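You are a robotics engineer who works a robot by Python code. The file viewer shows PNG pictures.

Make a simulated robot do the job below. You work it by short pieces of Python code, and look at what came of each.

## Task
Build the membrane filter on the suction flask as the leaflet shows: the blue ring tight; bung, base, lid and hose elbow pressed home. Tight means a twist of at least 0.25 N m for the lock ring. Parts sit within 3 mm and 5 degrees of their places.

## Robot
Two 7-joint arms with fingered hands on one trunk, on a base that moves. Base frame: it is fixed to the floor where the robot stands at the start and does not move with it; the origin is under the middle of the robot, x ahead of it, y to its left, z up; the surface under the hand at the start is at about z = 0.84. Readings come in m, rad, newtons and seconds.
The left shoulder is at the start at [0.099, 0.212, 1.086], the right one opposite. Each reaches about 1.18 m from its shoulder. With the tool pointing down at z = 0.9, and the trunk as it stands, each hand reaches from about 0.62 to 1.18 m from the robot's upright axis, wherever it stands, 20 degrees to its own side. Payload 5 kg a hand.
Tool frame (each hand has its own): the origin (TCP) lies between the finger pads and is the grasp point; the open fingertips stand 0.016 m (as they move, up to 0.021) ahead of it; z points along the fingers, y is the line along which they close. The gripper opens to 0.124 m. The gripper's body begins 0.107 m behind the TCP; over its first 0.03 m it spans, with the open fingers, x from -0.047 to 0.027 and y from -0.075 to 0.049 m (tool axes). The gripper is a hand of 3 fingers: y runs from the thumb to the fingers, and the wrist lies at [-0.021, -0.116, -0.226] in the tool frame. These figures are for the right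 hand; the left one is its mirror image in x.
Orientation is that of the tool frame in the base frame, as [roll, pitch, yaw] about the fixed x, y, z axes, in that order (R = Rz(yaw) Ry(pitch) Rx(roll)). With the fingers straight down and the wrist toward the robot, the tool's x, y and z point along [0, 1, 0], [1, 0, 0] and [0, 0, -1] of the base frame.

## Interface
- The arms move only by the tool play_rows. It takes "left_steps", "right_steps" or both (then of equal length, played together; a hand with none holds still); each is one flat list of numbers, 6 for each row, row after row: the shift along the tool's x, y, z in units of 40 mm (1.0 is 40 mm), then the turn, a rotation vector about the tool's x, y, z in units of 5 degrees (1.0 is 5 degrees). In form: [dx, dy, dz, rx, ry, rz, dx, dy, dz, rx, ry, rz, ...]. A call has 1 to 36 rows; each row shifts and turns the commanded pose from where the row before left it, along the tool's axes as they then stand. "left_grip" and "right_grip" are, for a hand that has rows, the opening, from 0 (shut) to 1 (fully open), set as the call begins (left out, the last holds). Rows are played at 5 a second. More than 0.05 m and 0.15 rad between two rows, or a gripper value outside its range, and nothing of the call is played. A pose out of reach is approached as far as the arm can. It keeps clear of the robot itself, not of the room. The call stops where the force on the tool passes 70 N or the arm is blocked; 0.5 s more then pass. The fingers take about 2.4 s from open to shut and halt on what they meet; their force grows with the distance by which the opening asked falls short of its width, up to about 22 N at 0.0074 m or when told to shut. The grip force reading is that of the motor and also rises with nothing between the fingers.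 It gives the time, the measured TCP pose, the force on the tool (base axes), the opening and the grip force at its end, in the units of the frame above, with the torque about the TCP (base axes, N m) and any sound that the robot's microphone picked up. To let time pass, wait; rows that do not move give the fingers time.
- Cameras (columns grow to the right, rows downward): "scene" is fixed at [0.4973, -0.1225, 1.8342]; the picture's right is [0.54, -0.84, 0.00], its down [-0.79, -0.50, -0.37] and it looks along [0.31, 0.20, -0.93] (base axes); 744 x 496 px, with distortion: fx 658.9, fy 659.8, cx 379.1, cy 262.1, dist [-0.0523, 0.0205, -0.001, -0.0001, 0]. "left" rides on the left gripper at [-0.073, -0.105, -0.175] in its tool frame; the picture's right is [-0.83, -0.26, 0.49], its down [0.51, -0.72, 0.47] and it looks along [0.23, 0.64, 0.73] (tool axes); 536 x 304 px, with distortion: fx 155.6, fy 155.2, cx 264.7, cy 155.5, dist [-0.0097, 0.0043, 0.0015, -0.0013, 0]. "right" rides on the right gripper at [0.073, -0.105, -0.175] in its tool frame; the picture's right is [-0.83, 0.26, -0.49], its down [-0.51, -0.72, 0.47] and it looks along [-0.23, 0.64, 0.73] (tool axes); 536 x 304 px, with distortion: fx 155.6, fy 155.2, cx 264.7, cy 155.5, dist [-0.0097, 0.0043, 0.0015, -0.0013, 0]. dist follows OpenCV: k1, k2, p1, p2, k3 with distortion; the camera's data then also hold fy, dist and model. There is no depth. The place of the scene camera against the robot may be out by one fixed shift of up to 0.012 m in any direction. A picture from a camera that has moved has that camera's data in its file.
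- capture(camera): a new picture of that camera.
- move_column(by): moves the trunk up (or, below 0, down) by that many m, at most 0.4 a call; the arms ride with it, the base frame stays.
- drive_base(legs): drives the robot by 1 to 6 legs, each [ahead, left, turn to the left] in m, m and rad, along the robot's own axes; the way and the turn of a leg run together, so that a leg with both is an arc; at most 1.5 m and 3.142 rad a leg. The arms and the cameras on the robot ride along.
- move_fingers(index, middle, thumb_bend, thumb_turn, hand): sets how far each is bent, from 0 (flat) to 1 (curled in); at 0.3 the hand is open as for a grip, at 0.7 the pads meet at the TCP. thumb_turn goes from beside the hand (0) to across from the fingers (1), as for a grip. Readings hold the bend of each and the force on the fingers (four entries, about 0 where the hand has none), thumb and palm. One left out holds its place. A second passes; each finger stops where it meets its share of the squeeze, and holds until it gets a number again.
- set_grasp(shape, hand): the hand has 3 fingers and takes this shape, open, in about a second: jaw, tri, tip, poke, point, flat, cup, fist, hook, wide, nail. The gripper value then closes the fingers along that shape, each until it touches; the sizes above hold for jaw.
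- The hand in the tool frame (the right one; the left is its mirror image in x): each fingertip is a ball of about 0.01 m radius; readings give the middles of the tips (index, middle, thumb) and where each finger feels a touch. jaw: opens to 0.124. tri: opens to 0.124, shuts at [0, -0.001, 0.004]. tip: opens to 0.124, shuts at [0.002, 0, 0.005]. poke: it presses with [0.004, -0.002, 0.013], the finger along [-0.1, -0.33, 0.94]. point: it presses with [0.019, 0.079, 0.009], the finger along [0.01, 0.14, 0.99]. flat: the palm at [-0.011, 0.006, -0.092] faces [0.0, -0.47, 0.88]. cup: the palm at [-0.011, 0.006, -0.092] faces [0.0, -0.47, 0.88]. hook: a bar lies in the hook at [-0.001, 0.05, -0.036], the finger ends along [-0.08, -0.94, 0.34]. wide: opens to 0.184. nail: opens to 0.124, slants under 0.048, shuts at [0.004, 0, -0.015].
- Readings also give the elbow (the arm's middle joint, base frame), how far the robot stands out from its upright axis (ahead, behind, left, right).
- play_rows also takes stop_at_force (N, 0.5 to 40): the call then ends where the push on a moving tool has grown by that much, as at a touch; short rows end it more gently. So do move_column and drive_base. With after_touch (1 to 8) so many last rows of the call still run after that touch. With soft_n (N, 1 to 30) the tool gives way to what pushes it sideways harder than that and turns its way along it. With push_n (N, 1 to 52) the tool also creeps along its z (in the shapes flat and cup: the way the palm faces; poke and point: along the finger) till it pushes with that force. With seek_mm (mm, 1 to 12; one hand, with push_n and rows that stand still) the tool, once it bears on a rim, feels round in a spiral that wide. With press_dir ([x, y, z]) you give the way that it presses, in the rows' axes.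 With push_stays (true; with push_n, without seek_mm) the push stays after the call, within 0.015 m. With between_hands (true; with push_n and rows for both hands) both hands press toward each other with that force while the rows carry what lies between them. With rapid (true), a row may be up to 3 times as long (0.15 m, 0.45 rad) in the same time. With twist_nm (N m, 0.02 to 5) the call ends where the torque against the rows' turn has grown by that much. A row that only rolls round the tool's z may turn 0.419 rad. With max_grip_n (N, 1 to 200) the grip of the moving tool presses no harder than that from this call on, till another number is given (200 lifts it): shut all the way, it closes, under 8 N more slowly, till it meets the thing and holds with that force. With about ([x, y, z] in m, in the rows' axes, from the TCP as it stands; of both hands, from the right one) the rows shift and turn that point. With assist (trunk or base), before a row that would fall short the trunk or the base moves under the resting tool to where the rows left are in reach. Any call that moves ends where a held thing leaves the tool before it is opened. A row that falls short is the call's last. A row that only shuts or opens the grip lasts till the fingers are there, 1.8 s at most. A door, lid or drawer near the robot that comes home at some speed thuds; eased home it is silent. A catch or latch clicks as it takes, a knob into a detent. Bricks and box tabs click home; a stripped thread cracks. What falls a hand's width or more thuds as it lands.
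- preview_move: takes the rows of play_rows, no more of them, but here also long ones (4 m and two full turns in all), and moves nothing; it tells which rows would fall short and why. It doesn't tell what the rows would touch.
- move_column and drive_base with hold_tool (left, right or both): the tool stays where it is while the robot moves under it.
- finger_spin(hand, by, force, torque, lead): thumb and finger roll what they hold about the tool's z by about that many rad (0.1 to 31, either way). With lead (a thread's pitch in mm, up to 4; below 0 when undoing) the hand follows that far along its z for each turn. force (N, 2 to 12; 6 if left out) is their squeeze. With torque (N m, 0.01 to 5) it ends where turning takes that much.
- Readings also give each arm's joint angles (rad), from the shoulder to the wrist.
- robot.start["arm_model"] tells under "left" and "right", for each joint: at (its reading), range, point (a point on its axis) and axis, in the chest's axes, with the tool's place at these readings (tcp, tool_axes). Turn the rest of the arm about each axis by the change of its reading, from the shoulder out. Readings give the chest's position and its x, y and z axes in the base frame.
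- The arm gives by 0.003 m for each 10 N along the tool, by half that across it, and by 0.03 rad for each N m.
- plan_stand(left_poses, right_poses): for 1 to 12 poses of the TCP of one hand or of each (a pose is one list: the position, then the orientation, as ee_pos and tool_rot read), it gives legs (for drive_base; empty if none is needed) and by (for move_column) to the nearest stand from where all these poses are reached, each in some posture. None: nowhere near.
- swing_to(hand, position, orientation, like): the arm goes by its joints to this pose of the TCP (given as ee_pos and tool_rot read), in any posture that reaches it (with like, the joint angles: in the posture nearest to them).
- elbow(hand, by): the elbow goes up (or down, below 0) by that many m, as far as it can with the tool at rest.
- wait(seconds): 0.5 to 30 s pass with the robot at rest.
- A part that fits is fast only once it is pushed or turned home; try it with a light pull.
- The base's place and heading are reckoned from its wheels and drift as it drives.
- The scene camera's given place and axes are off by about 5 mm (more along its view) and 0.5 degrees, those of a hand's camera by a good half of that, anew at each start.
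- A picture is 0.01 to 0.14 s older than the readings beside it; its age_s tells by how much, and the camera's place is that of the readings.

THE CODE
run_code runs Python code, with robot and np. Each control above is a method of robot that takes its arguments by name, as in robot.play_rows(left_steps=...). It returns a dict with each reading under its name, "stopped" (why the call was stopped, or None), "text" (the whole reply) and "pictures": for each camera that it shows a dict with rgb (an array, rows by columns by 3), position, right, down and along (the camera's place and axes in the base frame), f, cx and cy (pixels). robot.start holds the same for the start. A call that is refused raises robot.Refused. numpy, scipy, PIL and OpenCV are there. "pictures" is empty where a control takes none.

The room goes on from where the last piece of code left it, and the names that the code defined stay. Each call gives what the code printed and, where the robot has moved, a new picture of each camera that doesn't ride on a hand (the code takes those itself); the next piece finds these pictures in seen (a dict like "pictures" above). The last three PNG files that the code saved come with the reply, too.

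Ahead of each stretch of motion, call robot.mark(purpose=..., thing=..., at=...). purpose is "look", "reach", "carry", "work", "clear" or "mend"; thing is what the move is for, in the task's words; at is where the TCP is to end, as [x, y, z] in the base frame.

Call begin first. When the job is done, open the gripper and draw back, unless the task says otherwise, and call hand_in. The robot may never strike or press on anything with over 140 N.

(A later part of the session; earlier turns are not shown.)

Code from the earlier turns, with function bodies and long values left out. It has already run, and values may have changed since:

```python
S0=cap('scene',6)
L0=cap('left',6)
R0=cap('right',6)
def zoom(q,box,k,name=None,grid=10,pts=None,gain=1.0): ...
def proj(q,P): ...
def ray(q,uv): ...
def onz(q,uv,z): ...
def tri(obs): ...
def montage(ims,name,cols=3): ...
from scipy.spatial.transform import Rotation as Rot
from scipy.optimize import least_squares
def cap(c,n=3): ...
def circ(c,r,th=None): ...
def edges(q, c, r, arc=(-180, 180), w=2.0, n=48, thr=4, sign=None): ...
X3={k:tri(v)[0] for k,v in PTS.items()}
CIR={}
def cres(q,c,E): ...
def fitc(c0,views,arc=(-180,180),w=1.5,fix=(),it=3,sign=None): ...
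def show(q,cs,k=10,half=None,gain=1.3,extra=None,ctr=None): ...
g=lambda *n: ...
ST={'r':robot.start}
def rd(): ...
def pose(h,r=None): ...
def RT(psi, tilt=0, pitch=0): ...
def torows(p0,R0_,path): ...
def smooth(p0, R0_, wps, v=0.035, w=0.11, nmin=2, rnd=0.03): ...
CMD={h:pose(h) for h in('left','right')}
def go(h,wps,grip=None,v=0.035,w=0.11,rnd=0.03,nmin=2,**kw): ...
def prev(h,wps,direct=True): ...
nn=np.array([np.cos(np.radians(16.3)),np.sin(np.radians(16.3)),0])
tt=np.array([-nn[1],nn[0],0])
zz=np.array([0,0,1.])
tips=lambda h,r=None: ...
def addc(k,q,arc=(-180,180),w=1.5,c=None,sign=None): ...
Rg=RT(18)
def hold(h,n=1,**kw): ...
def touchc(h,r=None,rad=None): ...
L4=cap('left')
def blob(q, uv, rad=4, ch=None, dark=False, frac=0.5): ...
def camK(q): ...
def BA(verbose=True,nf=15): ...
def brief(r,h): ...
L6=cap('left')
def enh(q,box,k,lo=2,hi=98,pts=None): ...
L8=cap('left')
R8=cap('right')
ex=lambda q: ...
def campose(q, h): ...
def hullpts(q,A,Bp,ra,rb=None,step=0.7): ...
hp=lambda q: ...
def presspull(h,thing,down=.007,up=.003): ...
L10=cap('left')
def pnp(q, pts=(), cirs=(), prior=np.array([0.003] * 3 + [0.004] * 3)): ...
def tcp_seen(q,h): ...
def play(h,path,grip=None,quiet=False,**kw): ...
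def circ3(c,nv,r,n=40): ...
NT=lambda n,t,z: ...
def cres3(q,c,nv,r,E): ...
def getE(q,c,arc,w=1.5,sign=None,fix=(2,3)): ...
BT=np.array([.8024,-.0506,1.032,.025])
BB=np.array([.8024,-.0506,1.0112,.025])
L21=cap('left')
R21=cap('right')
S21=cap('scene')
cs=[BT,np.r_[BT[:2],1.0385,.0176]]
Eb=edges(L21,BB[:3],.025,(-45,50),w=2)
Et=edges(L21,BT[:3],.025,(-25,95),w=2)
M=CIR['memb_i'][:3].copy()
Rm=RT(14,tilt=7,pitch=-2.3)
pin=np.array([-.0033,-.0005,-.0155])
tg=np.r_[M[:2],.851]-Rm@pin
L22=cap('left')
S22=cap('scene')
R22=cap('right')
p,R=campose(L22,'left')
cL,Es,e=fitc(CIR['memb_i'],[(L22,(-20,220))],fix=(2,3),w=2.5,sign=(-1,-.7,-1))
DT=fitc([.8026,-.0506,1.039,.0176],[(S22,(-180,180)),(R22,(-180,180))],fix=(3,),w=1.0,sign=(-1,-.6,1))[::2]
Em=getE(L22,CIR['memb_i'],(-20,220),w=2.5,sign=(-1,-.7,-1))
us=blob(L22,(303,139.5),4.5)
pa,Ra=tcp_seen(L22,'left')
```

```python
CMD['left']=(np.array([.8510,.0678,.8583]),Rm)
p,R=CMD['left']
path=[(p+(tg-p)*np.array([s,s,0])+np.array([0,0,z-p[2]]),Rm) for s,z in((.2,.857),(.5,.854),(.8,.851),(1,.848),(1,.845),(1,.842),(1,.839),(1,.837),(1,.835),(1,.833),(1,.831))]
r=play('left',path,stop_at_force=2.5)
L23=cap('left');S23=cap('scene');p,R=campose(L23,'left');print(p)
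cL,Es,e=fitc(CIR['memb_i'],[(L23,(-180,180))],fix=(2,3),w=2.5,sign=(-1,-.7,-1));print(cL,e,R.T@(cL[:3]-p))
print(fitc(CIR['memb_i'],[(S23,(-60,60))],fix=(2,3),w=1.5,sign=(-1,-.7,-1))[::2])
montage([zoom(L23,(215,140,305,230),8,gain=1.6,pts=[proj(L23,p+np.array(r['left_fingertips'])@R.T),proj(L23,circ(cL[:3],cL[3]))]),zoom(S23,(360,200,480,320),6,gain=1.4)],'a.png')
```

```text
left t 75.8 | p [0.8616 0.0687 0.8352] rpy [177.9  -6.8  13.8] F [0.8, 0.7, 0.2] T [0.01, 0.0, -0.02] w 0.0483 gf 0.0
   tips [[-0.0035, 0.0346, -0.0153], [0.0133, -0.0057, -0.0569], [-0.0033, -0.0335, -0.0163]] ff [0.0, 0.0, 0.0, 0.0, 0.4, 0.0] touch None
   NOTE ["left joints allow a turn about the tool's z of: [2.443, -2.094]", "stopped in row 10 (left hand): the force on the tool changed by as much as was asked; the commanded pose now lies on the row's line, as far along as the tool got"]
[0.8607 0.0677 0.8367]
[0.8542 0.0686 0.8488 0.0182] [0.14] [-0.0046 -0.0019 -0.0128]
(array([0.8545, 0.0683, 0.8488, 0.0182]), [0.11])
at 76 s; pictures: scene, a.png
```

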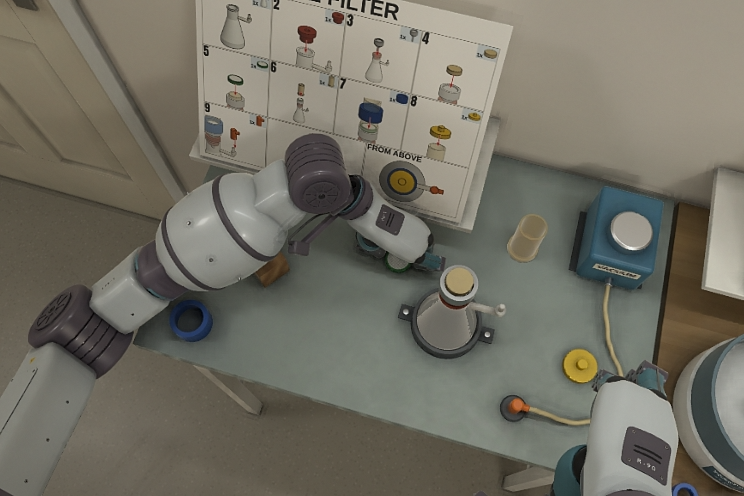

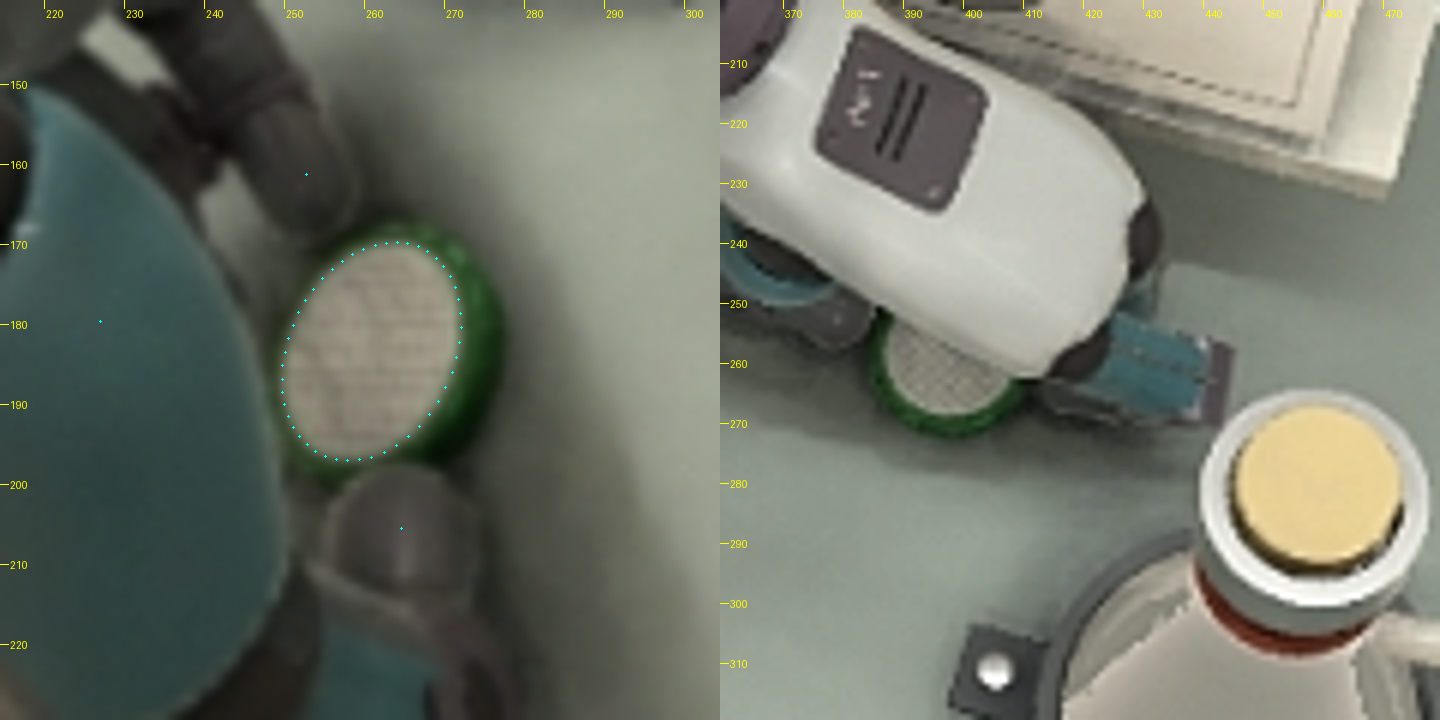

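```python
p,R=CMD['left']
p1=p-.0012*nn+.001*tt
r=play('left',[(p1,R)]*4,push_n=3)
r=play('left',[CMD['left']]*6,grip=0,push_n=3,max_grip_n=5)
L24=cap('left')
robot.mark(purpose='carry',thing='membrane',at=[.807,-.052,1.028])
p,R=CMD['left']
if r['left_grasp_force']>2:
    r=play('left',[(p+d*zz-d*.3*nn,R) for d in(.004,.009,.013,.014,.014)])
L25=cap('left')
montage([zoom(L24,(230,150,290,210),12,gain=1.6),zoom(L25,(230,150,290,210),12,gain=1.6)],'a.png')
```

```text
left t 76.8 | p [0.8605 0.0678 0.8357] rpy [177.9  -6.8  13.8] F [0.62, -0.33, 2.71] T [0.01, 0.07, -0.03] w 0.0479 gf 0.1
   tips [[-0.0035, 0.0346, -0.0153], [0.0133, -0.0057, -0.0569], [-0.0033, -0.0343, -0.017]] ff [1.0, 0.0, 0.1, 0.0, 1.2, 0.1] touch [[-0.0085, 0.0292, -0.0043], None, [-0.0039, -0.0347, -0.0058]]
   NOTE ["left joints allow a turn about the tool's z of: [2.443, -2.094]"]
left t 78.5 | p [0.8608 0.0685 0.8366] rpy [177.9  -6.8  13.9] F [0.11, -0.12, 3.23] T [-0.05, 0.05, 0.01] w 0.0365 gf 5.1
   tips [[-0.0039, 0.0278, -0.0154], [0.0136, -0.0029, -0.0685], [-0.0028, -0.0292, -0.0157]] ff [4.5, 0.0, 0.0, 0.2, 5.2, 0.0] touch [[-0.0048, 0.0209, -0.01], None, [-0.0028, -0.0216, -0.0119]]
   NOTE ["left joints allow a turn about the tool's z of: [2.443, -2.094]"]
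left t 80.0 | p [0.8548 0.0668 0.8472] rpy [178.   -6.8  13.8] F [0.7, -0.5, 0.4] T [-0.02, -0.02, 0.0] w 0.0333 gf 4.6
   tips [[-0.0038, 0.0269, -0.0134], [0.0136, -0.0029, -0.0685], [-0.0028, -0.0292, -0.0157]] ff [4.1, 0.0, 0.1, 0.0, 4.2, 0.1] touch [[-0.001, 0.0211, -0.0053], None, [-0.0022, -0.0218, -0.0064]]
   NOTE ["left joints allow a turn about the tool's z of: [2.443, -2.094]"]
at 80 s; pictures: scene, a.png
```

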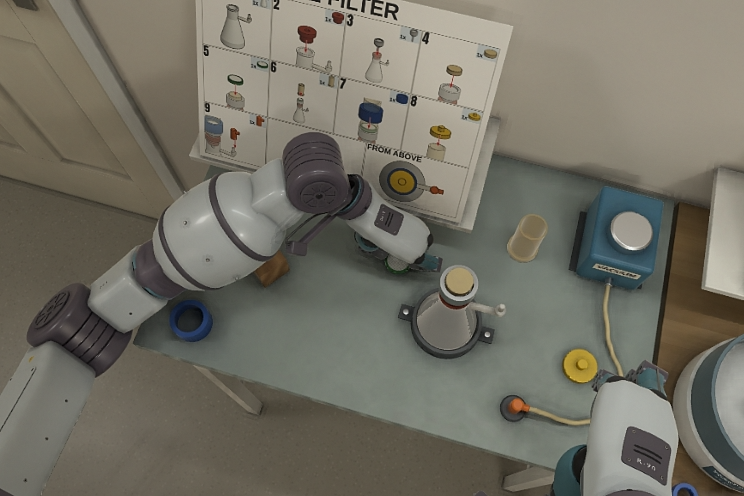

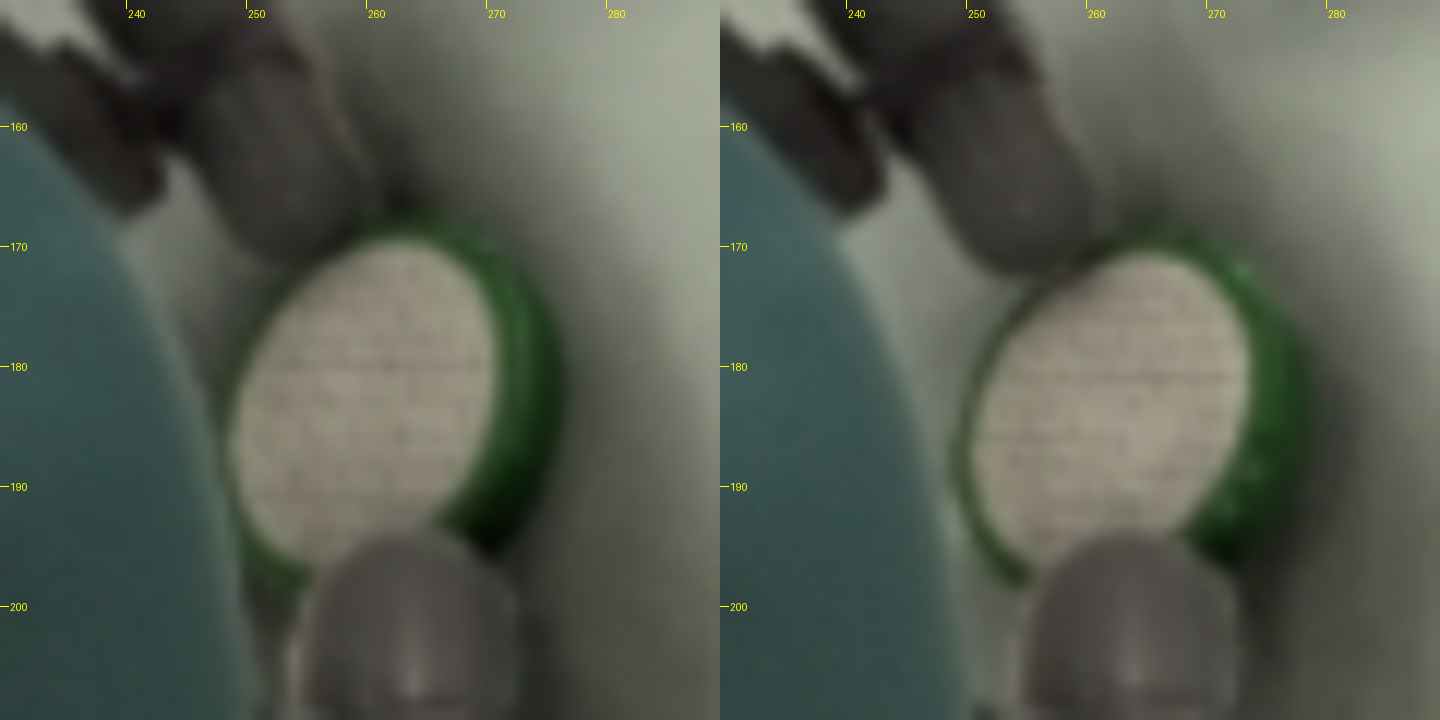

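```python
def fit3(c0,r,obs,prior=None,sig=None,n0=(0,0)):
    # tilted circle: obs = [(q,E,dz,r)], dz along the normal
    def f(x):
        nv=np.array([x[3],x[4],1.]);nv/=np.linalg.norm(nv)
        res=[cres3(q,x[:3]+dz*nv,nv,rr,E)/.25/np.sqrt(max(1,len(E)/12)) for q,E,dz,rr in obs]
        if sig is not None: res.append((x-np.r_[c0,n0])/sig)
        return np.concatenate(res)
    s=least_squares(f,np.r_[c0,n0],loss='soft_l1',f_scale=1.5,x_scale=[.001]*3+[.01]*2)
    cov=np.linalg.inv(s.jac.T@s.jac)
    return s.x,np.sqrt(np.diag(cov))
p,R=campose(L25,'left')
c0=p+R@[-.002,-.0004,-.009]
E=getE(L25,np.r_[c0,.0182],(0,280),w=2.5,sign=(-1,-.7,-1))
x,s=fit3(c0,.0182,[(L25,E,0,.0182)],sig=np.array([.003,.001,.003,.2,.2]));print(x,s,R.T@(x[:3]-p))
mt=R.T@(x[:3]-p)
r=go('left',[(NT(.831,-.168,.89),None),(NT(.828,-.165,.92),None)],v=.025,rnd=.01)
T=r['left_touch']
ok=T[0] is not None and T[2] is not None and r['left_gripper_width']>.032
if ok:
    AX=np.array([.8027,-.0504,0])
    hv=AX+[0,0,1.055]-Rm@mt
    r=go('left',[(NT(.822,-.16,1.0),None),(NT(.795,-.185,1.068),None),(hv+.018*zz+.03*tt,None),(hv,None)],v=.03,rnd=.015)
    L26=cap('left');R26=cap('right');S26=cap('scene')
    p,R=campose(L26,'left');dc=p+R@mt;print(p,dc)
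    cs=[np.r_[dc,.0182],BT]
    montage([show(L26,cs,11,28,gain=1.4),show(S26,cs,11,28,gain=1.4),show(R26,cs,15,20,gain=1.1)],'a.png')
```

```text
[ 0.8498  0.0656  0.8558 -0.0482 -0.0359] [0.0007 0.0006 0.001  0.0178 0.0253] [-0.0042 -0.001  -0.0084]
left t 81.3 | p [0.8413 0.0745 0.9153] rpy [177.9  -6.8  13.8] F [-0.1, 0.3, 0.5] T [-0.01, 0.01, 0.02] w 0.0332 gf 4.9
   tips [[-0.0038, 0.0269, -0.0134], [0.0136, -0.0029, -0.0685], [-0.0028, -0.0292, -0.0157]] ff [4.2, 0.1, 0.1, 0.1, 4.2, 0.0] touch [[-0.0013, 0.0206, -0.0051], None, [-0.0022, -0.0203, -0.0055]]
   NOTE ["left joints allow a turn about the tool's z of: [2.443, -3.316]"]
left t 84.0 | p [ 0.8075 -0.0505  1.0455] rpy [178.   -6.8  13.6] F [-0.1, 0.6, 0.1] T [-0.04, -0.01, 0.0] w 0.0332 gf 5.4
   tips [[-0.0038, 0.0269, -0.0134], [0.0136, -0.0029, -0.0685], [-0.0028, -0.0292, -0.0157]] ff [4.6, 0.1, 0.1, 0.0, 4.6, 0.0] touch [[-0.0011, 0.0216, -0.0052], None, [-0.0019, -0.021, -0.0064]]
   NOTE ["left joints allow a turn about the tool's z of: [2.443, -3.665]"]
[ 0.8065 -0.0513  1.0451] [ 0.8012 -0.0514  1.053 ]
at 84 s; pictures: scene, a.png
```

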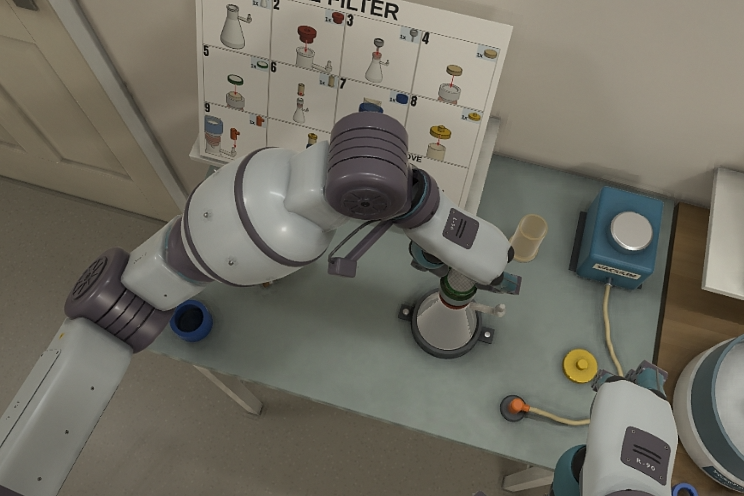

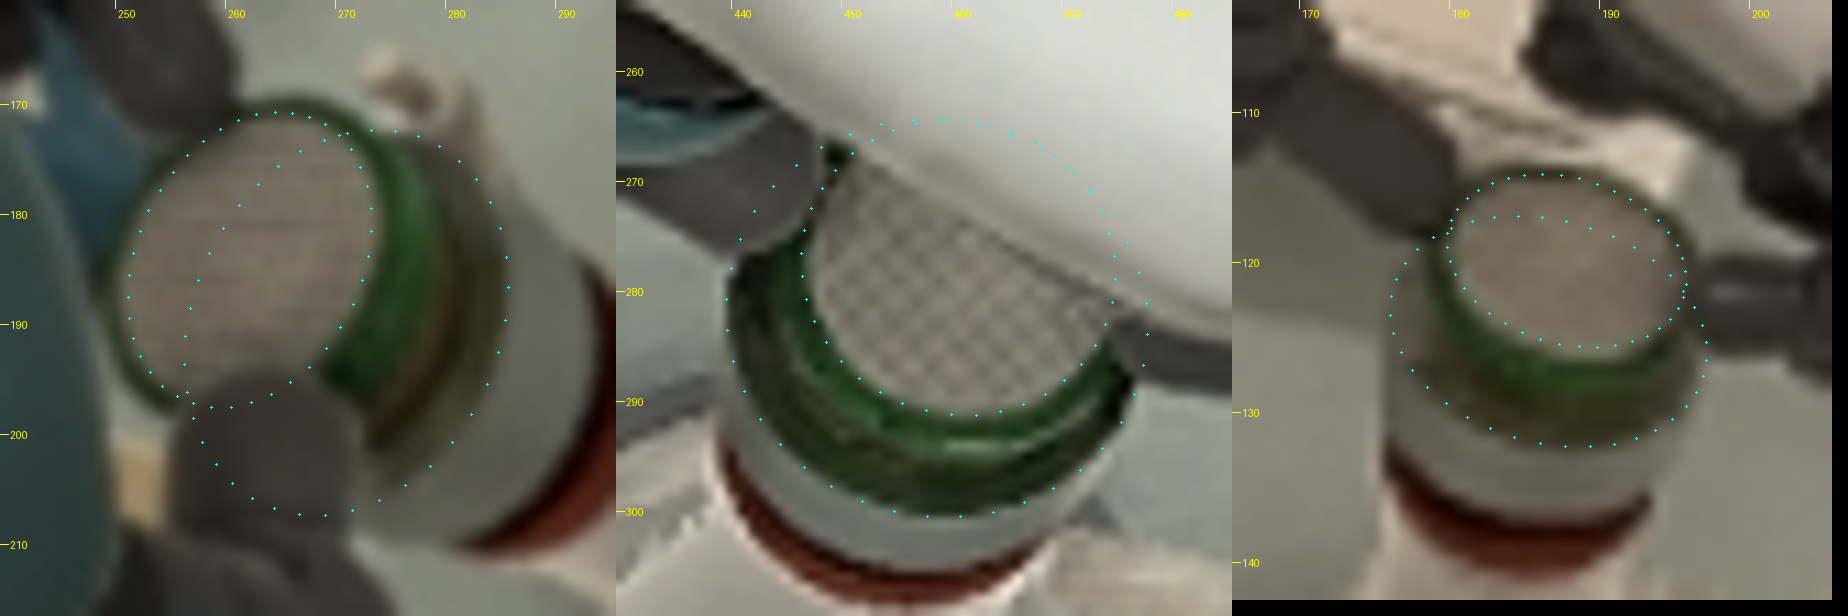

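```python
def anchor(q,extra=()):
    q['d']=np.zeros(6)
    cs=[(BB,edges(q,BB[:3],.025,(-45,40),w=2.5))]+list(extra)
    ps=[(X3[k],blob(q,proj(q,X3[k])[0],rad)) for k,rad in(('scrR',3.5),)]
    cs.append((CIR['lid_t'],getE(q,CIR['lid_t'],(70,290),w=2)))
    d,e=pnp(q,ps,cs,prior=np.array([.0015]*3+[.002]*3));return d,e
print(anchor(L26,[(BT,edges(L26,BT[:3],.025,(-25,60),w=1.5))]),tcp_seen(L26,'left')[0])
c0=dc.copy();sg=(-1,-.7,-1)
obs=[(q,getE(q,np.r_[c0,.0182],arc,w=1.2,sign=sg),0,.0182) for q,arc in((L26,(10,290)),(S26,(-110,50)),(R26,(-180,180)))]
x,s=fit3(c0,.0182,obs,sig=np.array([.003,.003,.002,.2,.2]));print(x,s)
for o in obs: print(fitc([*x[:3],.0182],[(o[0],(10,290) if o[0] is L26 else (-110,50) if o[0] is S26 else (-180,180))],fix=(2,3),w=1.2,sign=sg)[::2])
```

```text
(array([ 0.0004,  0.0003,  0.0021, -0.0005,  0.001 , -0.0009]), array([-1.5,  1.3])) [ 0.8075 -0.0524  1.0435]
[ 0.8023 -0.052   1.0508 -0.062   0.0062] [0.0002 0.0001 0.0003 0.0142 0.0211]
(array([ 0.8022, -0.0521,  1.0508,  0.0182]), [0.5])
(array([ 0.8022, -0.0521,  1.0508,  0.0182]), [0.17])
(array([ 0.8008, -0.0515,  1.0508,  0.0182]), [0.18])
at 84 s; pictures: none, as the robot has not moved
```

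```python
def correct(h,pt,shift,rv):
    p,R=CMD[h];Q=Rot.from_rotvec(rv).as_matrix()
    return np.array(pt)+shift+Q@(p-np.array(pt)),Q@R
p,R=CMD['left']
p1,R1_=correct('left',p+R@[-.003,-.001,0],np.array([.0006,.0016,0]),[0,.05,0])
path=[((p+p1)/2-.0005*zz,Rot.from_rotvec([0,.025,0]).as_matrix()@R),(p1-.0015*zz,R1_)]+[(p1-d*zz,R1_) for d in np.arange(.003,.0181,.0015)]
r=play('left',path,stop_at_force=1.5)
L27=cap('left');R27=cap('right');S27=cap('scene')
p,R=campose(L27,'left');dc=p+R@mt;print(p,dc)
cs=[np.r_[AX[:2],1.0405,.0182],BT]
montage([show(L27,cs,11,28,gain=1.4),show(S27,cs,11,28,gain=1.4),show(R27,cs,15,20,gain=1.1)],'a.png')
```

```text
left t 86.5 | p [ 0.8086 -0.0493  1.0333] rpy [178.8  -4.3  14.2] F [-1.0, 0.0, 0.8] T [-0.02, -0.02, -0.01] w 0.0338 gf 4.8
   tips [[-0.0038, 0.0269, -0.0134], [0.0136, -0.0029, -0.0685], [-0.0028, -0.0292, -0.0157]] ff [5.1, 0.0, 0.0, 0.0, 5.1, 0.1] touch [[-0.0009, 0.021, -0.0061], None, [-0.0025, -0.0216, -0.0063]]
   NOTE ["left joints allow a turn about the tool's z of: [2.269, -3.665]", "stopped in row 10 (left hand): the force on the tool changed by as much as was asked; the commanded pose now lies on the row's line, as far along as the tool got"]
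[ 0.8069 -0.0497  1.0343] [ 0.802  -0.0498  1.0423]
at 87 s; pictures: scene, a.png
```

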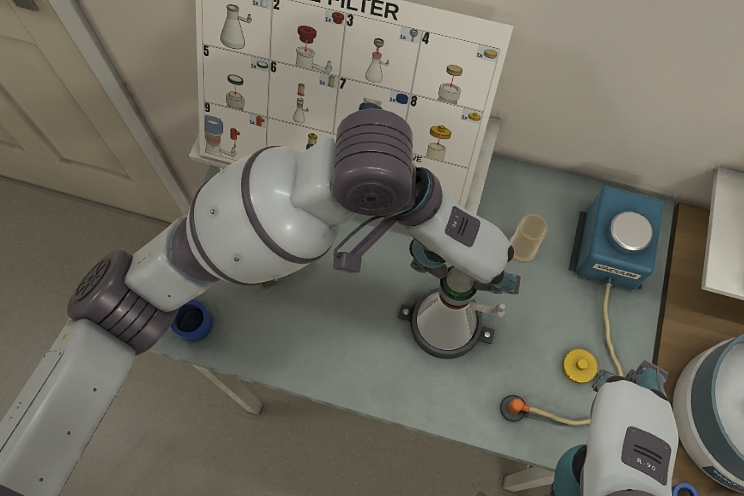

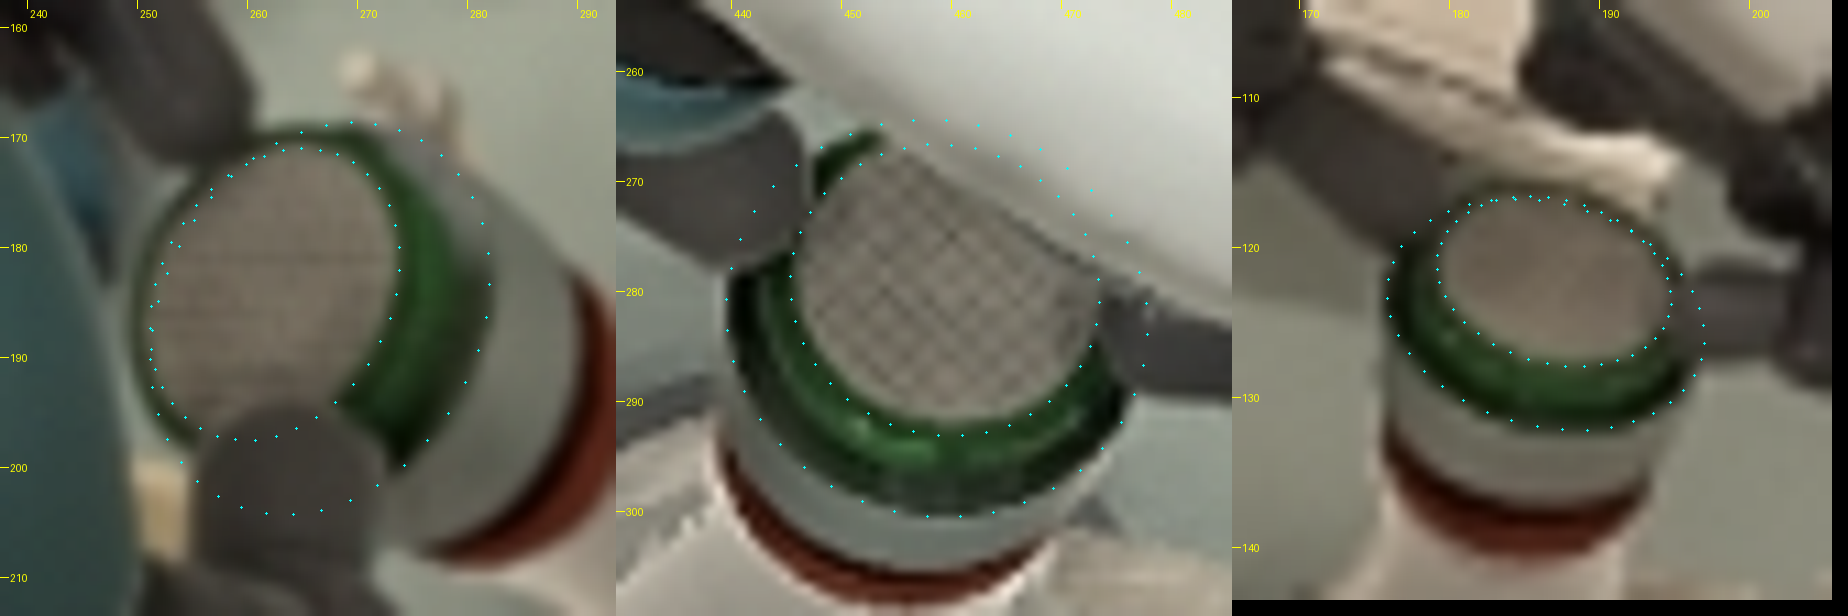

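```python
robot.mark(purpose='clear',thing='membrane',at=[.74,.10,1.04])
r=hold('left',3,grip=.0475/.124)
p,R=CMD['left']
r=go('left',[(p+.03*zz,None),(p+.035*zz+.06*tt-.01*nn,Rg),(np.array([.73,.11,1.03]),None)],v=.035,rnd=.015)
L28=cap('left');R28=cap('right');S28=cap('scene')
obs=[(q,getE(q,[.8029,-.0503,1.041,.0182],(-180,180),w=1.5,sign=sg),0,.0182) for q in(S28,R28,L28)]
x,s=fit3([.8029,-.0503,1.041],.0182,obs,sig=np.array([.003,.003,.003,.2,.2]));print(x,s)
cs=[np.r_[x[:3],.0182],BT]
montage([show(L28,cs,15,20,gain=1.3),show(S28,cs,12,25,gain=1.2),show(R28,cs,15,20,gain=1.1)],'a.png')
```

```text
left t 88.1 | p [ 0.8086 -0.0494  1.0334] rpy [178.8  -4.3  14.2] F [-0.15, 0.0, 0.17] T [0.0, 0.01, 0.02] w 0.0487 gf 0.0
   tips [[-0.0035, 0.0346, -0.0141], [0.013, -0.0039, -0.0566], [-0.0036, -0.035, -0.0162]] ff [0.1, 0.0, 0.0, 0.0, 0.0, 0.0] touch None
   NOTE ["left joints allow a turn about the tool's z of: [2.269, -3.665]"]
left t 90.2 | p [0.7285 0.1102 1.0319] rpy [-179.9    0.1   18.2] F [0.2, -0.8, 0.6] T [0.01, 0.0, 0.0] w 0.0487 gf 0.0
   tips [[-0.0035, 0.0346, -0.0141], [0.0131, -0.0043, -0.056], [-0.0036, -0.035, -0.0162]] ff [0.0, 0.1, 0.1, 0.0, 0.1, 0.0] touch None
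   NOTE ["left joints allow a turn about the tool's z of: [2.618, -3.491]"]
[ 0.8039 -0.0503  1.0412  0.0032  0.025 ] [0.0002 0.0001 0.0003 0.0137 0.0149]
at 90 s; pictures: scene, a.png
```

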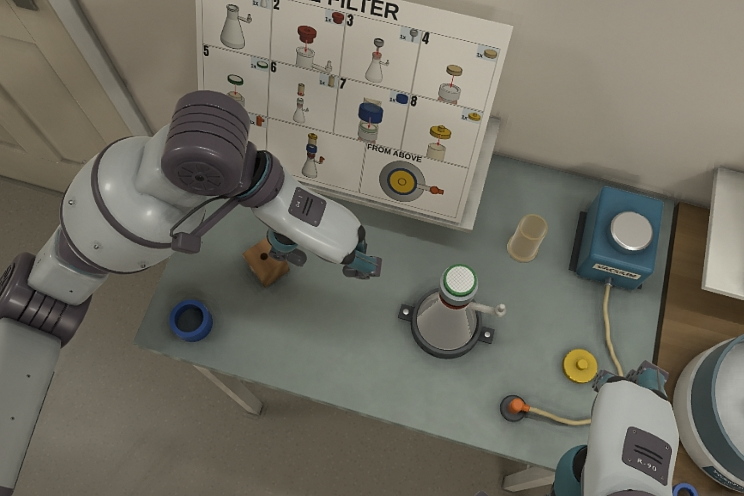

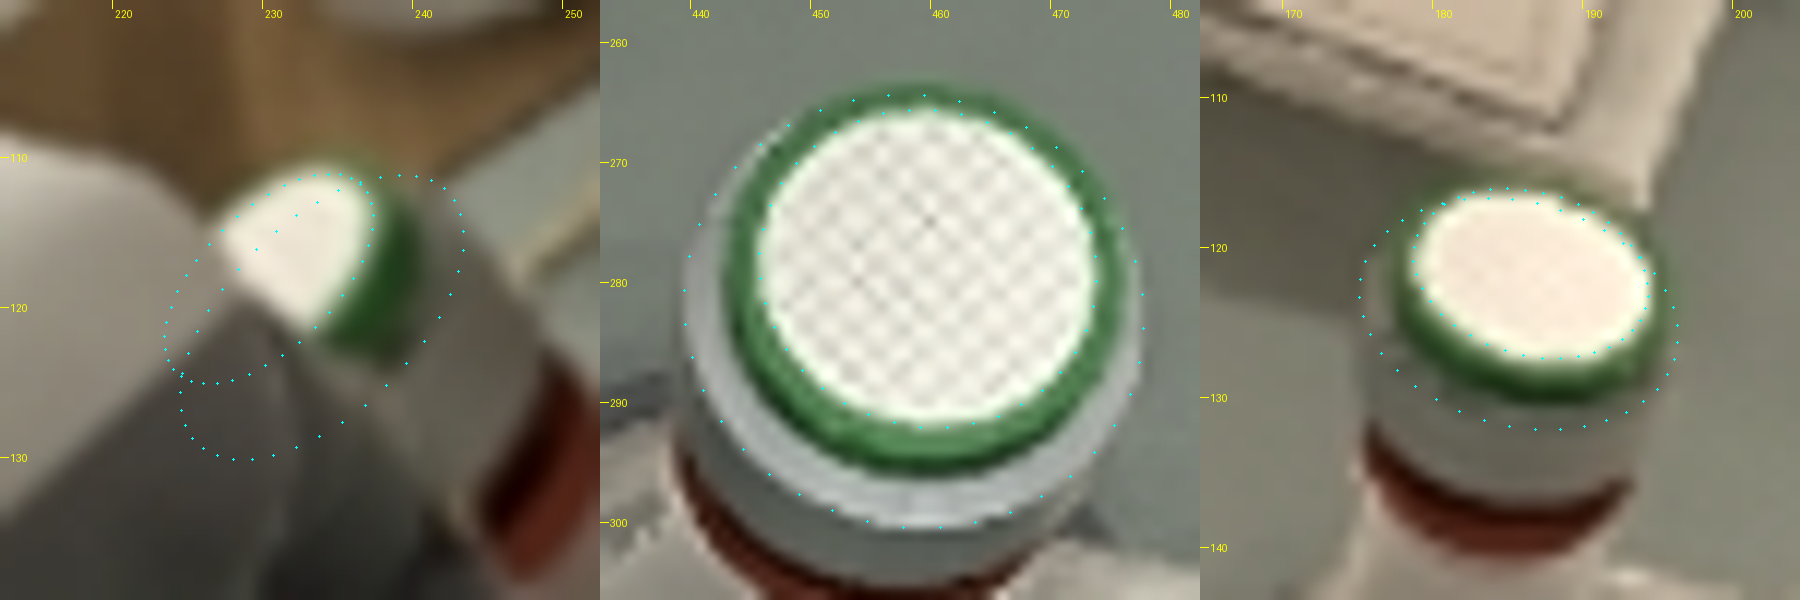

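```python
MT=x[:3].copy()
cf,Es,e=fitc([.9806,-.0937,.9285,.0216],[(S0,(80,280)),(R0,(90,270)),(L0,(110,250))],w=1.0);print('funnel top',cf,e)
cfb,Es,e=fitc([.9806,-.0937,.841,.025],[(S0,(-60,60)),(R0,(-60,60)),(L0,(-40,60))],fix=(2,),w=1.0);print('flange',cfb,e)
cs=[cf,cfb,np.r_[cfb[:2],.847,cfb[3]]]
montage([show(S0,cs,10,32,gain=1.3),show(L0,cs,12,26,gain=1.4),show(R0,cs,20,16,gain=1.1)],'a.png')
for nm,P in(('pump foot',onz(S0,(568,269),.842)),('pump foot2',onz(S0,(580,211),.842)),('pump top',tri([(S0,(591,254)),(R0,(240,134)),(L0,(432,24))])[0])): print(nm,P,P@nn,P@tt)
p,R=campose(L6,'left')
for uv in[(212,146),(221,145),(227,142),(231,141),(237,146),(243,147),(229,121),(231,131)]:
    C,d=ray(L6,uv);Ct=R.T@(C-p);dt_=R.T@d[0];print(uv,[ (Ct+dt_*(xx-Ct[0])/dt_[0]).round(3).tolist() for xx in(-.024,-.016)])
FU=np.array([.9805,-.0937,.929])
for psi in(135,150,165):
    print(psi);prev('right',[(FU+[-.03,-.04,.12],RT(psi)),(FU-.015*zz,None),(FU+[0,0,.2],None),(np.array([.803,-.05,1.14]),None),(np.array([.803,-.05,1.10]),None)])
```

```text
funnel top [ 0.9812 -0.0937  0.9276  0.0216] [0.17, 0.29, 0.18]
flange [ 0.9751 -0.0942  0.841   0.0202] [0.32, 0.79, 0.5]
pump foot [ 0.9884 -0.1751  0.842 ] 0.8994794012580504 -0.445505721507723
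pump foot2 [ 1.0939 -0.1462  0.842 ] 1.0089213073257057 -0.4473690557384887
pump top [ 0.9866 -0.1875  0.9248] 0.8942821441358216 -0.45686925712971216
(212, 146) [[-0.024, -0.027, -0.119], [-0.016, -0.014, -0.11]]
(221, 145) [[-0.024, -0.019, -0.109], [-0.016, -0.005, -0.099]]
(227, 142) [[-0.024, -0.009, -0.101], [-0.016, 0.007, -0.09]]
(231, 141) [[-0.024, -0.003, -0.095], [-0.016, 0.014, -0.082]]
(237, 146) [[-0.024, -0.003, -0.087], [-0.016, 0.014, -0.073]]
(243, 147) [[-0.024, 0.004, -0.076], [-0.016, 0.022, -0.06]]
(229, 121) [[-0.024, 0.031, -0.092], [-0.016, 0.053, -0.079]]
(231, 131) [[-0.024, 0.014, -0.092], [-0.016, 0.034, -0.079]]
135
right hand would fall short: row 1, 2, 3, 4 (row 1: joint 7 at its end (1 is at the shoulder); short by 0.077 m and 0.175 rad; another posture of the arm reaches the last pose; with assist the robot looks for a place from which the rows are in reach)
right fingertips at the last pose, as now bent (base frame): [[0.848, 0.006, 1.097], [0.866, -0.011, 1.096], [0.753, -0.102, 1.099]]
150
right hand would fall short: row 1, 2, 3, 4, 5 (row 1: joint 7 at its end (1 is at the shoulder); short by 0.134 m and 0.384 rad; another posture of the arm reaches the last pose; with assist the robot looks for a place from which the rows are in reach)
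right fingertips at the last pose, as now bent (base frame): [[0.832, 0.015, 1.097], [0.854, 0.004, 1.096], [0.768, -0.113, 1.099]]
165
right hand would fall short: row 1, 2, 3, 4, 5 (row 1: joint 7 at its end (1 is at the shoulder); short by 0.172 m and 0.611 rad; another posture of the arm reaches the last pose; with assist the robot looks for a place from which the rows are in reach)
right fingertips at the last pose, as now bent (base frame): [[0.814, 0.02, 1.097], [0.838, 0.015, 1.096], [0.785, -0.12, 1.099]]
at 90 s; pictures: scene, a.png
```

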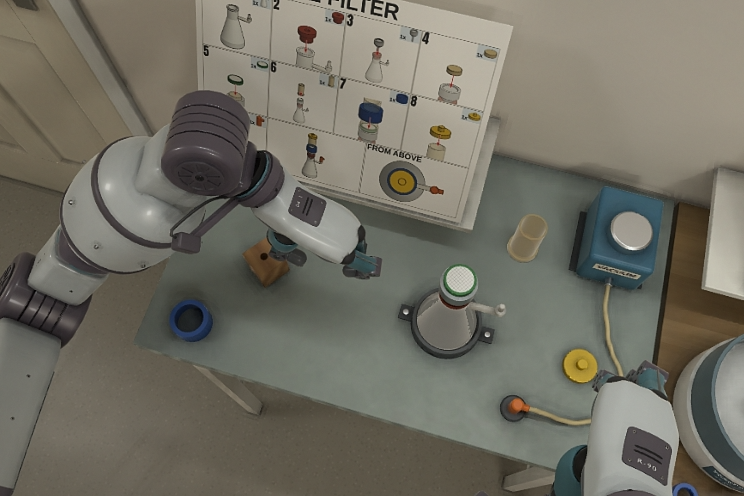

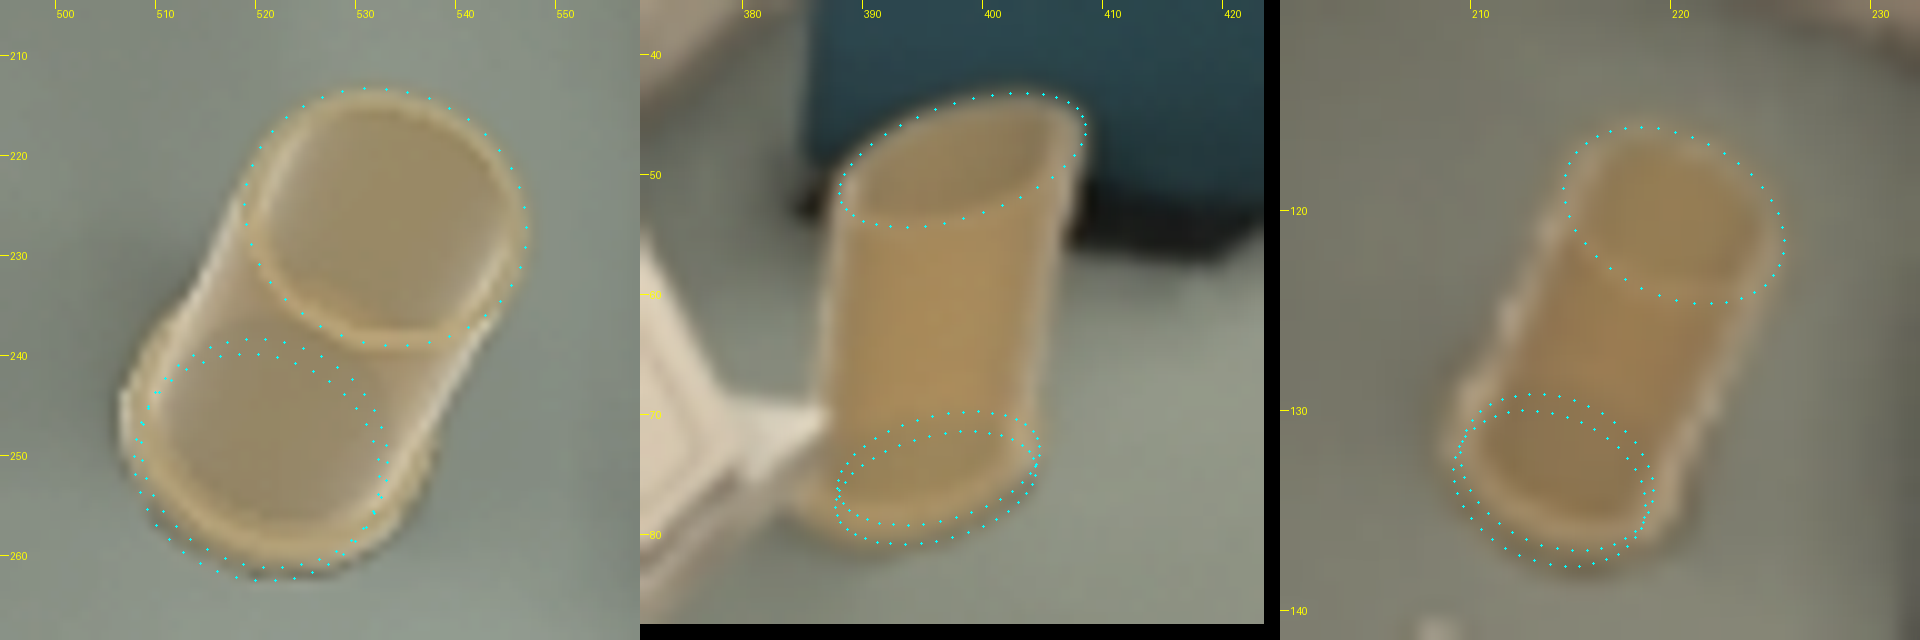

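```python
for psi in(105,115,125):
    print(psi);prev('right',[(FU+[-.03,-.04,.12],RT(psi)),(FU-.015*zz,None),(FU+[0,0,.2],None),(np.array([.803,-.05,1.14]),None),(np.array([.803,-.05,1.10]),None)])
p,R=campose(L8,'left')
def tool_pts(p,R,P): return p+np.array(P,float)@R.T
g=[[-.008,y,z] for y in np.arange(-.08,.081,.02) for z in np.arange(-.14,.011,.02)]
tube=np.concatenate([circ([.003,0,z],.0215,np.linspace(0,6.28,60)) for z in(-.077,)])
im1=zoom(R8,(150,30,240,130),9,gain=1.3,pts=[proj(R8,tool_pts(p,R,g)),proj(R8,tool_pts(p,R,tube))])
im2=zoom(L8,(190,105,290,205),9,gain=1.5,pts=[proj(L8,tool_pts(p,R,tube))])
montage([im1,im2],'a.png')
```

```text
105
every row is in reach
right fingertips at the last pose, as now bent (base frame): [[0.87, -0.024, 1.097], [0.878, -0.048, 1.096], [0.734, -0.069, 1.099]]
115
every row is in reach
right fingertips at the last pose, as now bent (base frame): [[0.865, -0.013, 1.097], [0.876, -0.035, 1.096], [0.739, -0.081, 1.099]]
125
right hand would fall short: row 1, 2, 3, 4 (row 1: joint 7 at its end (1 is at the shoulder); short by 0.023 m and 0.035 rad; another posture of the arm reaches the last pose; with assist the robot looks for a place from which the rows are in reach)
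right fingertips at the last pose, as now bent (base frame): [[0.857, -0.003, 1.097], [0.872, -0.023, 1.096], [0.745, -0.092, 1.099]]
at 90 s; pictures: scene, a.png
```

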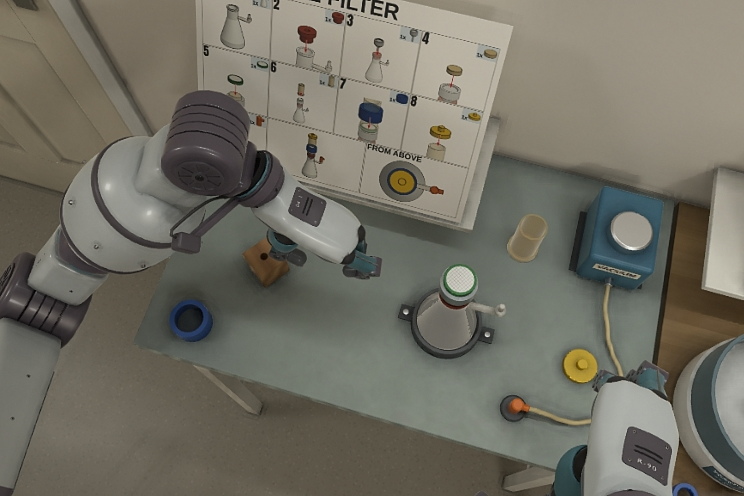

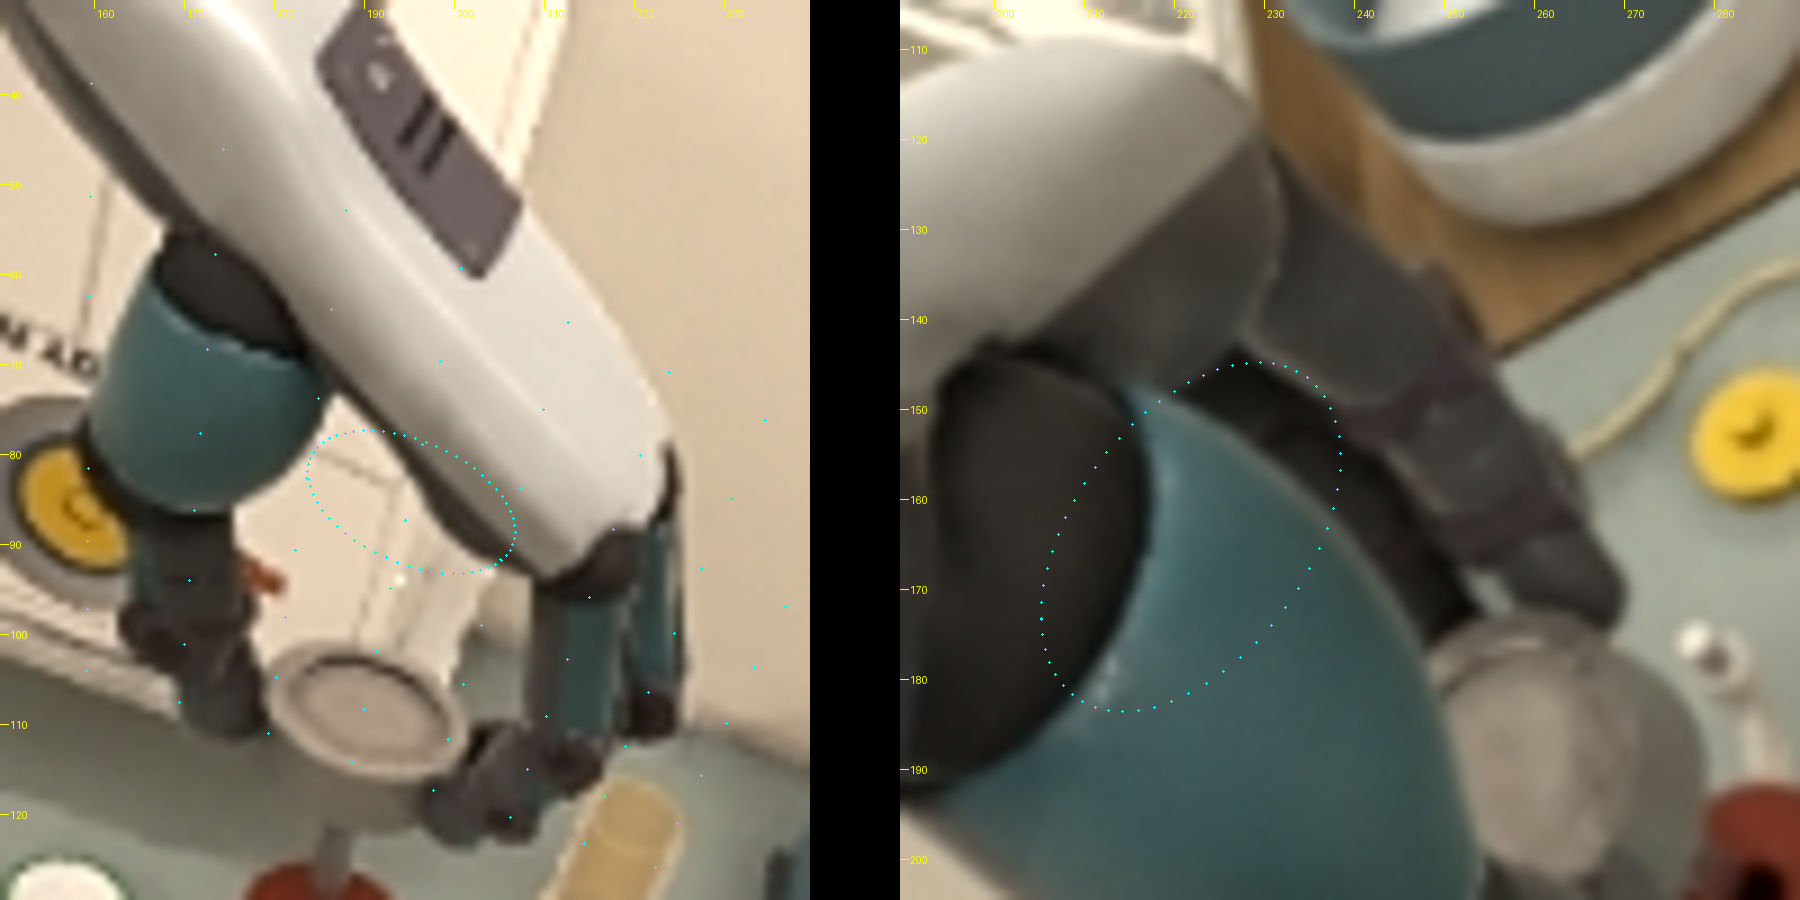

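```python
CMD['left']=(np.array([.7290,.1100,1.031]),Rg)
RG=CIR['ring_i'][:3].copy();print(RG)
for psi in(18,35):
    print(psi);prev('left',[(RG+[0,0,.06],RT(psi)),(RG,None),(RG+[.02,-.02,.12],None),(NT(.765,-.09,1.10),Rg),(np.array([.80,-.05,1.17]),None),(np.array([.80,-.05,1.05]),None)])
print(rd()['right_ee_pos'],rd()['right_tool_rot'],CMD['right'][0],rd()['right_joint angles'])
```

```text
[0.5914 0.2855 0.8708]
18
every row is in reach
left fingertips at the last pose, as now bent (base frame): [[0.809, -0.084, 1.064], [0.812, -0.043, 1.106], [0.788, -0.018, 1.066]]
35
every row is in reach
left fingertips at the last pose, as now bent (base frame): [[0.809, -0.084, 1.064], [0.813, -0.043, 1.106], [0.788, -0.018, 1.066]]
[0.6505, -0.2433, 1.2171] [-3.14, 0.0, 1.572] [ 0.6492 -0.2418  1.2158] [2.26, 0.873, -0.77, 1.986, -1.794, 2.005, -2.227]
at 90 s; pictures: scene
```

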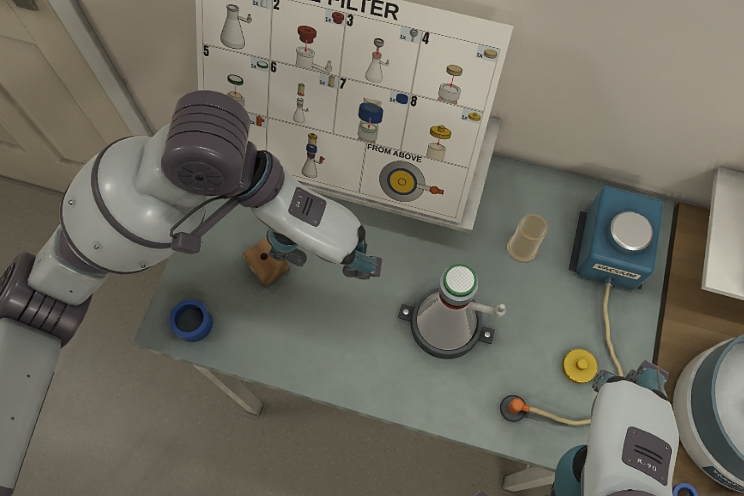

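```python
def go2(wl,wr,gl=None,gr=None,v=.035,w=.11,rnd=.02,**kw):
    a=smooth(*CMD['left'],wl,v,w,2,rnd);b=smooth(*CMD['right'],wr,v,w,2,rnd);n=max(len(a),len(b))
    a=smooth(*CMD['left'],wl,v,w,n,rnd);b=smooth(*CMD['right'],wr,v,w,n,rnd)
    k={'left_steps':torows(*CMD['left'],a),'right_steps':torows(*CMD['right'],b)}
    if gl is not None:k['left_grip']=float(gl)
    if gr is not None:k['right_grip']=float(gr)
    r=robot.play_rows(**k,**kw);ST['r']=r
    for h,pth in(('left',a),('right',b)):
        CMD[h]=pth[-1] if r['stopped'] is None else pose(h,r)
        brief(r,h)
    return r
FU=np.array([.9809,-.0937,.928]);Rf=RT(113);Rr_=RT(25)
robot.mark(purpose='reach',thing='funnel and blue ring',at=[.981,-.094,.908])
r=robot.set_grasp(shape='jaw',hand='left');ST['r']=r
fo=np.array([-.003,0,0]);ro=np.array([.003,.003,0])
r=go2([(np.array([.63,.24,.99]),Rr_),(RG-Rr_@ro+[0,0,.04],None)],
      [(np.array([.90,-.16,1.10]),Rf),(FU-Rf@fo+[-.01,-.005,.07],None),(FU-Rf@fo+[0,0,.03],None)],gl=.68,gr=.56)
L29=cap('left');R29=cap('right');S29=cap('scene')
print(campose(L29,'left')[0],CMD['left'][0],campose(R29,'right')[0],CMD['right'][0],r['right_joint angles'])
zoom(R29,(0,0,536,304),3,'a.png',grid=20,gain=1.1,pts=[proj(R29,circ(c[:3],c[3])) for c in(np.r_[FU,.0216],np.r_[MT,.0182],BT,CIR['lid_t'])])
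montage([show(L29,[CIR['ring_i'],np.r_[RG,.03]],10,35,gain=1.5),show(R29,[np.r_[FU,.0216],np.r_[FU[:2],.840,.025]],8,44,gain=1.2)],'b.png')
```

```text
left t 95.2 | p [0.5866 0.2863 0.9133] rpy [-179.9   -0.3   25.2] F [0.3, 0.3, 0.0] T [-0.03, -0.06, 0.01] w 0.0822 gf 0.1
   tips [[-0.0077, 0.0524, 0.0046], [0.0153, 0.052, 0.0057], [0.0, -0.0515, 0.003]] ff [0.0, 0.0, 0.0, 0.1, 0.0, 0.0] touch None
   NOTE ["left joints allow a turn about the tool's z of: [2.967, -2.967]", "right joints allow a turn about the tool's z of: [2.094, 0.0]"]
right t 95.2 | p [ 0.9798 -0.0915  0.9586] rpy [180.   -0.1 112.8] F [0.2, -0.6, 0.4] T [0.03, 0.0, -0.01] w 0.0702 gf 0.1
   tips [[0.0074, 0.0439, 0.0044], [-0.0157, 0.0434, 0.0051], [0.0004, -0.0446, 0.0042]] ff [0.0, 0.0, 0.1, 0.0, 0.0, 0.1] touch None
   NOTE ["left joints allow a turn about the tool's z of: [2.967, -2.967]", "right joints allow a turn about the tool's z of: [2.094, 0.0]"]
[0.5864 0.2842 0.912 ] [0.5874 0.287  0.9108] [ 0.9799 -0.0922  0.9586] [ 0.9797 -0.0909  0.958 ] [2.089, 0.48, -1.159, 1.237, -1.977, 1.257, -2.836]
at 95 s; pictures: scene, a.png, b.png
```

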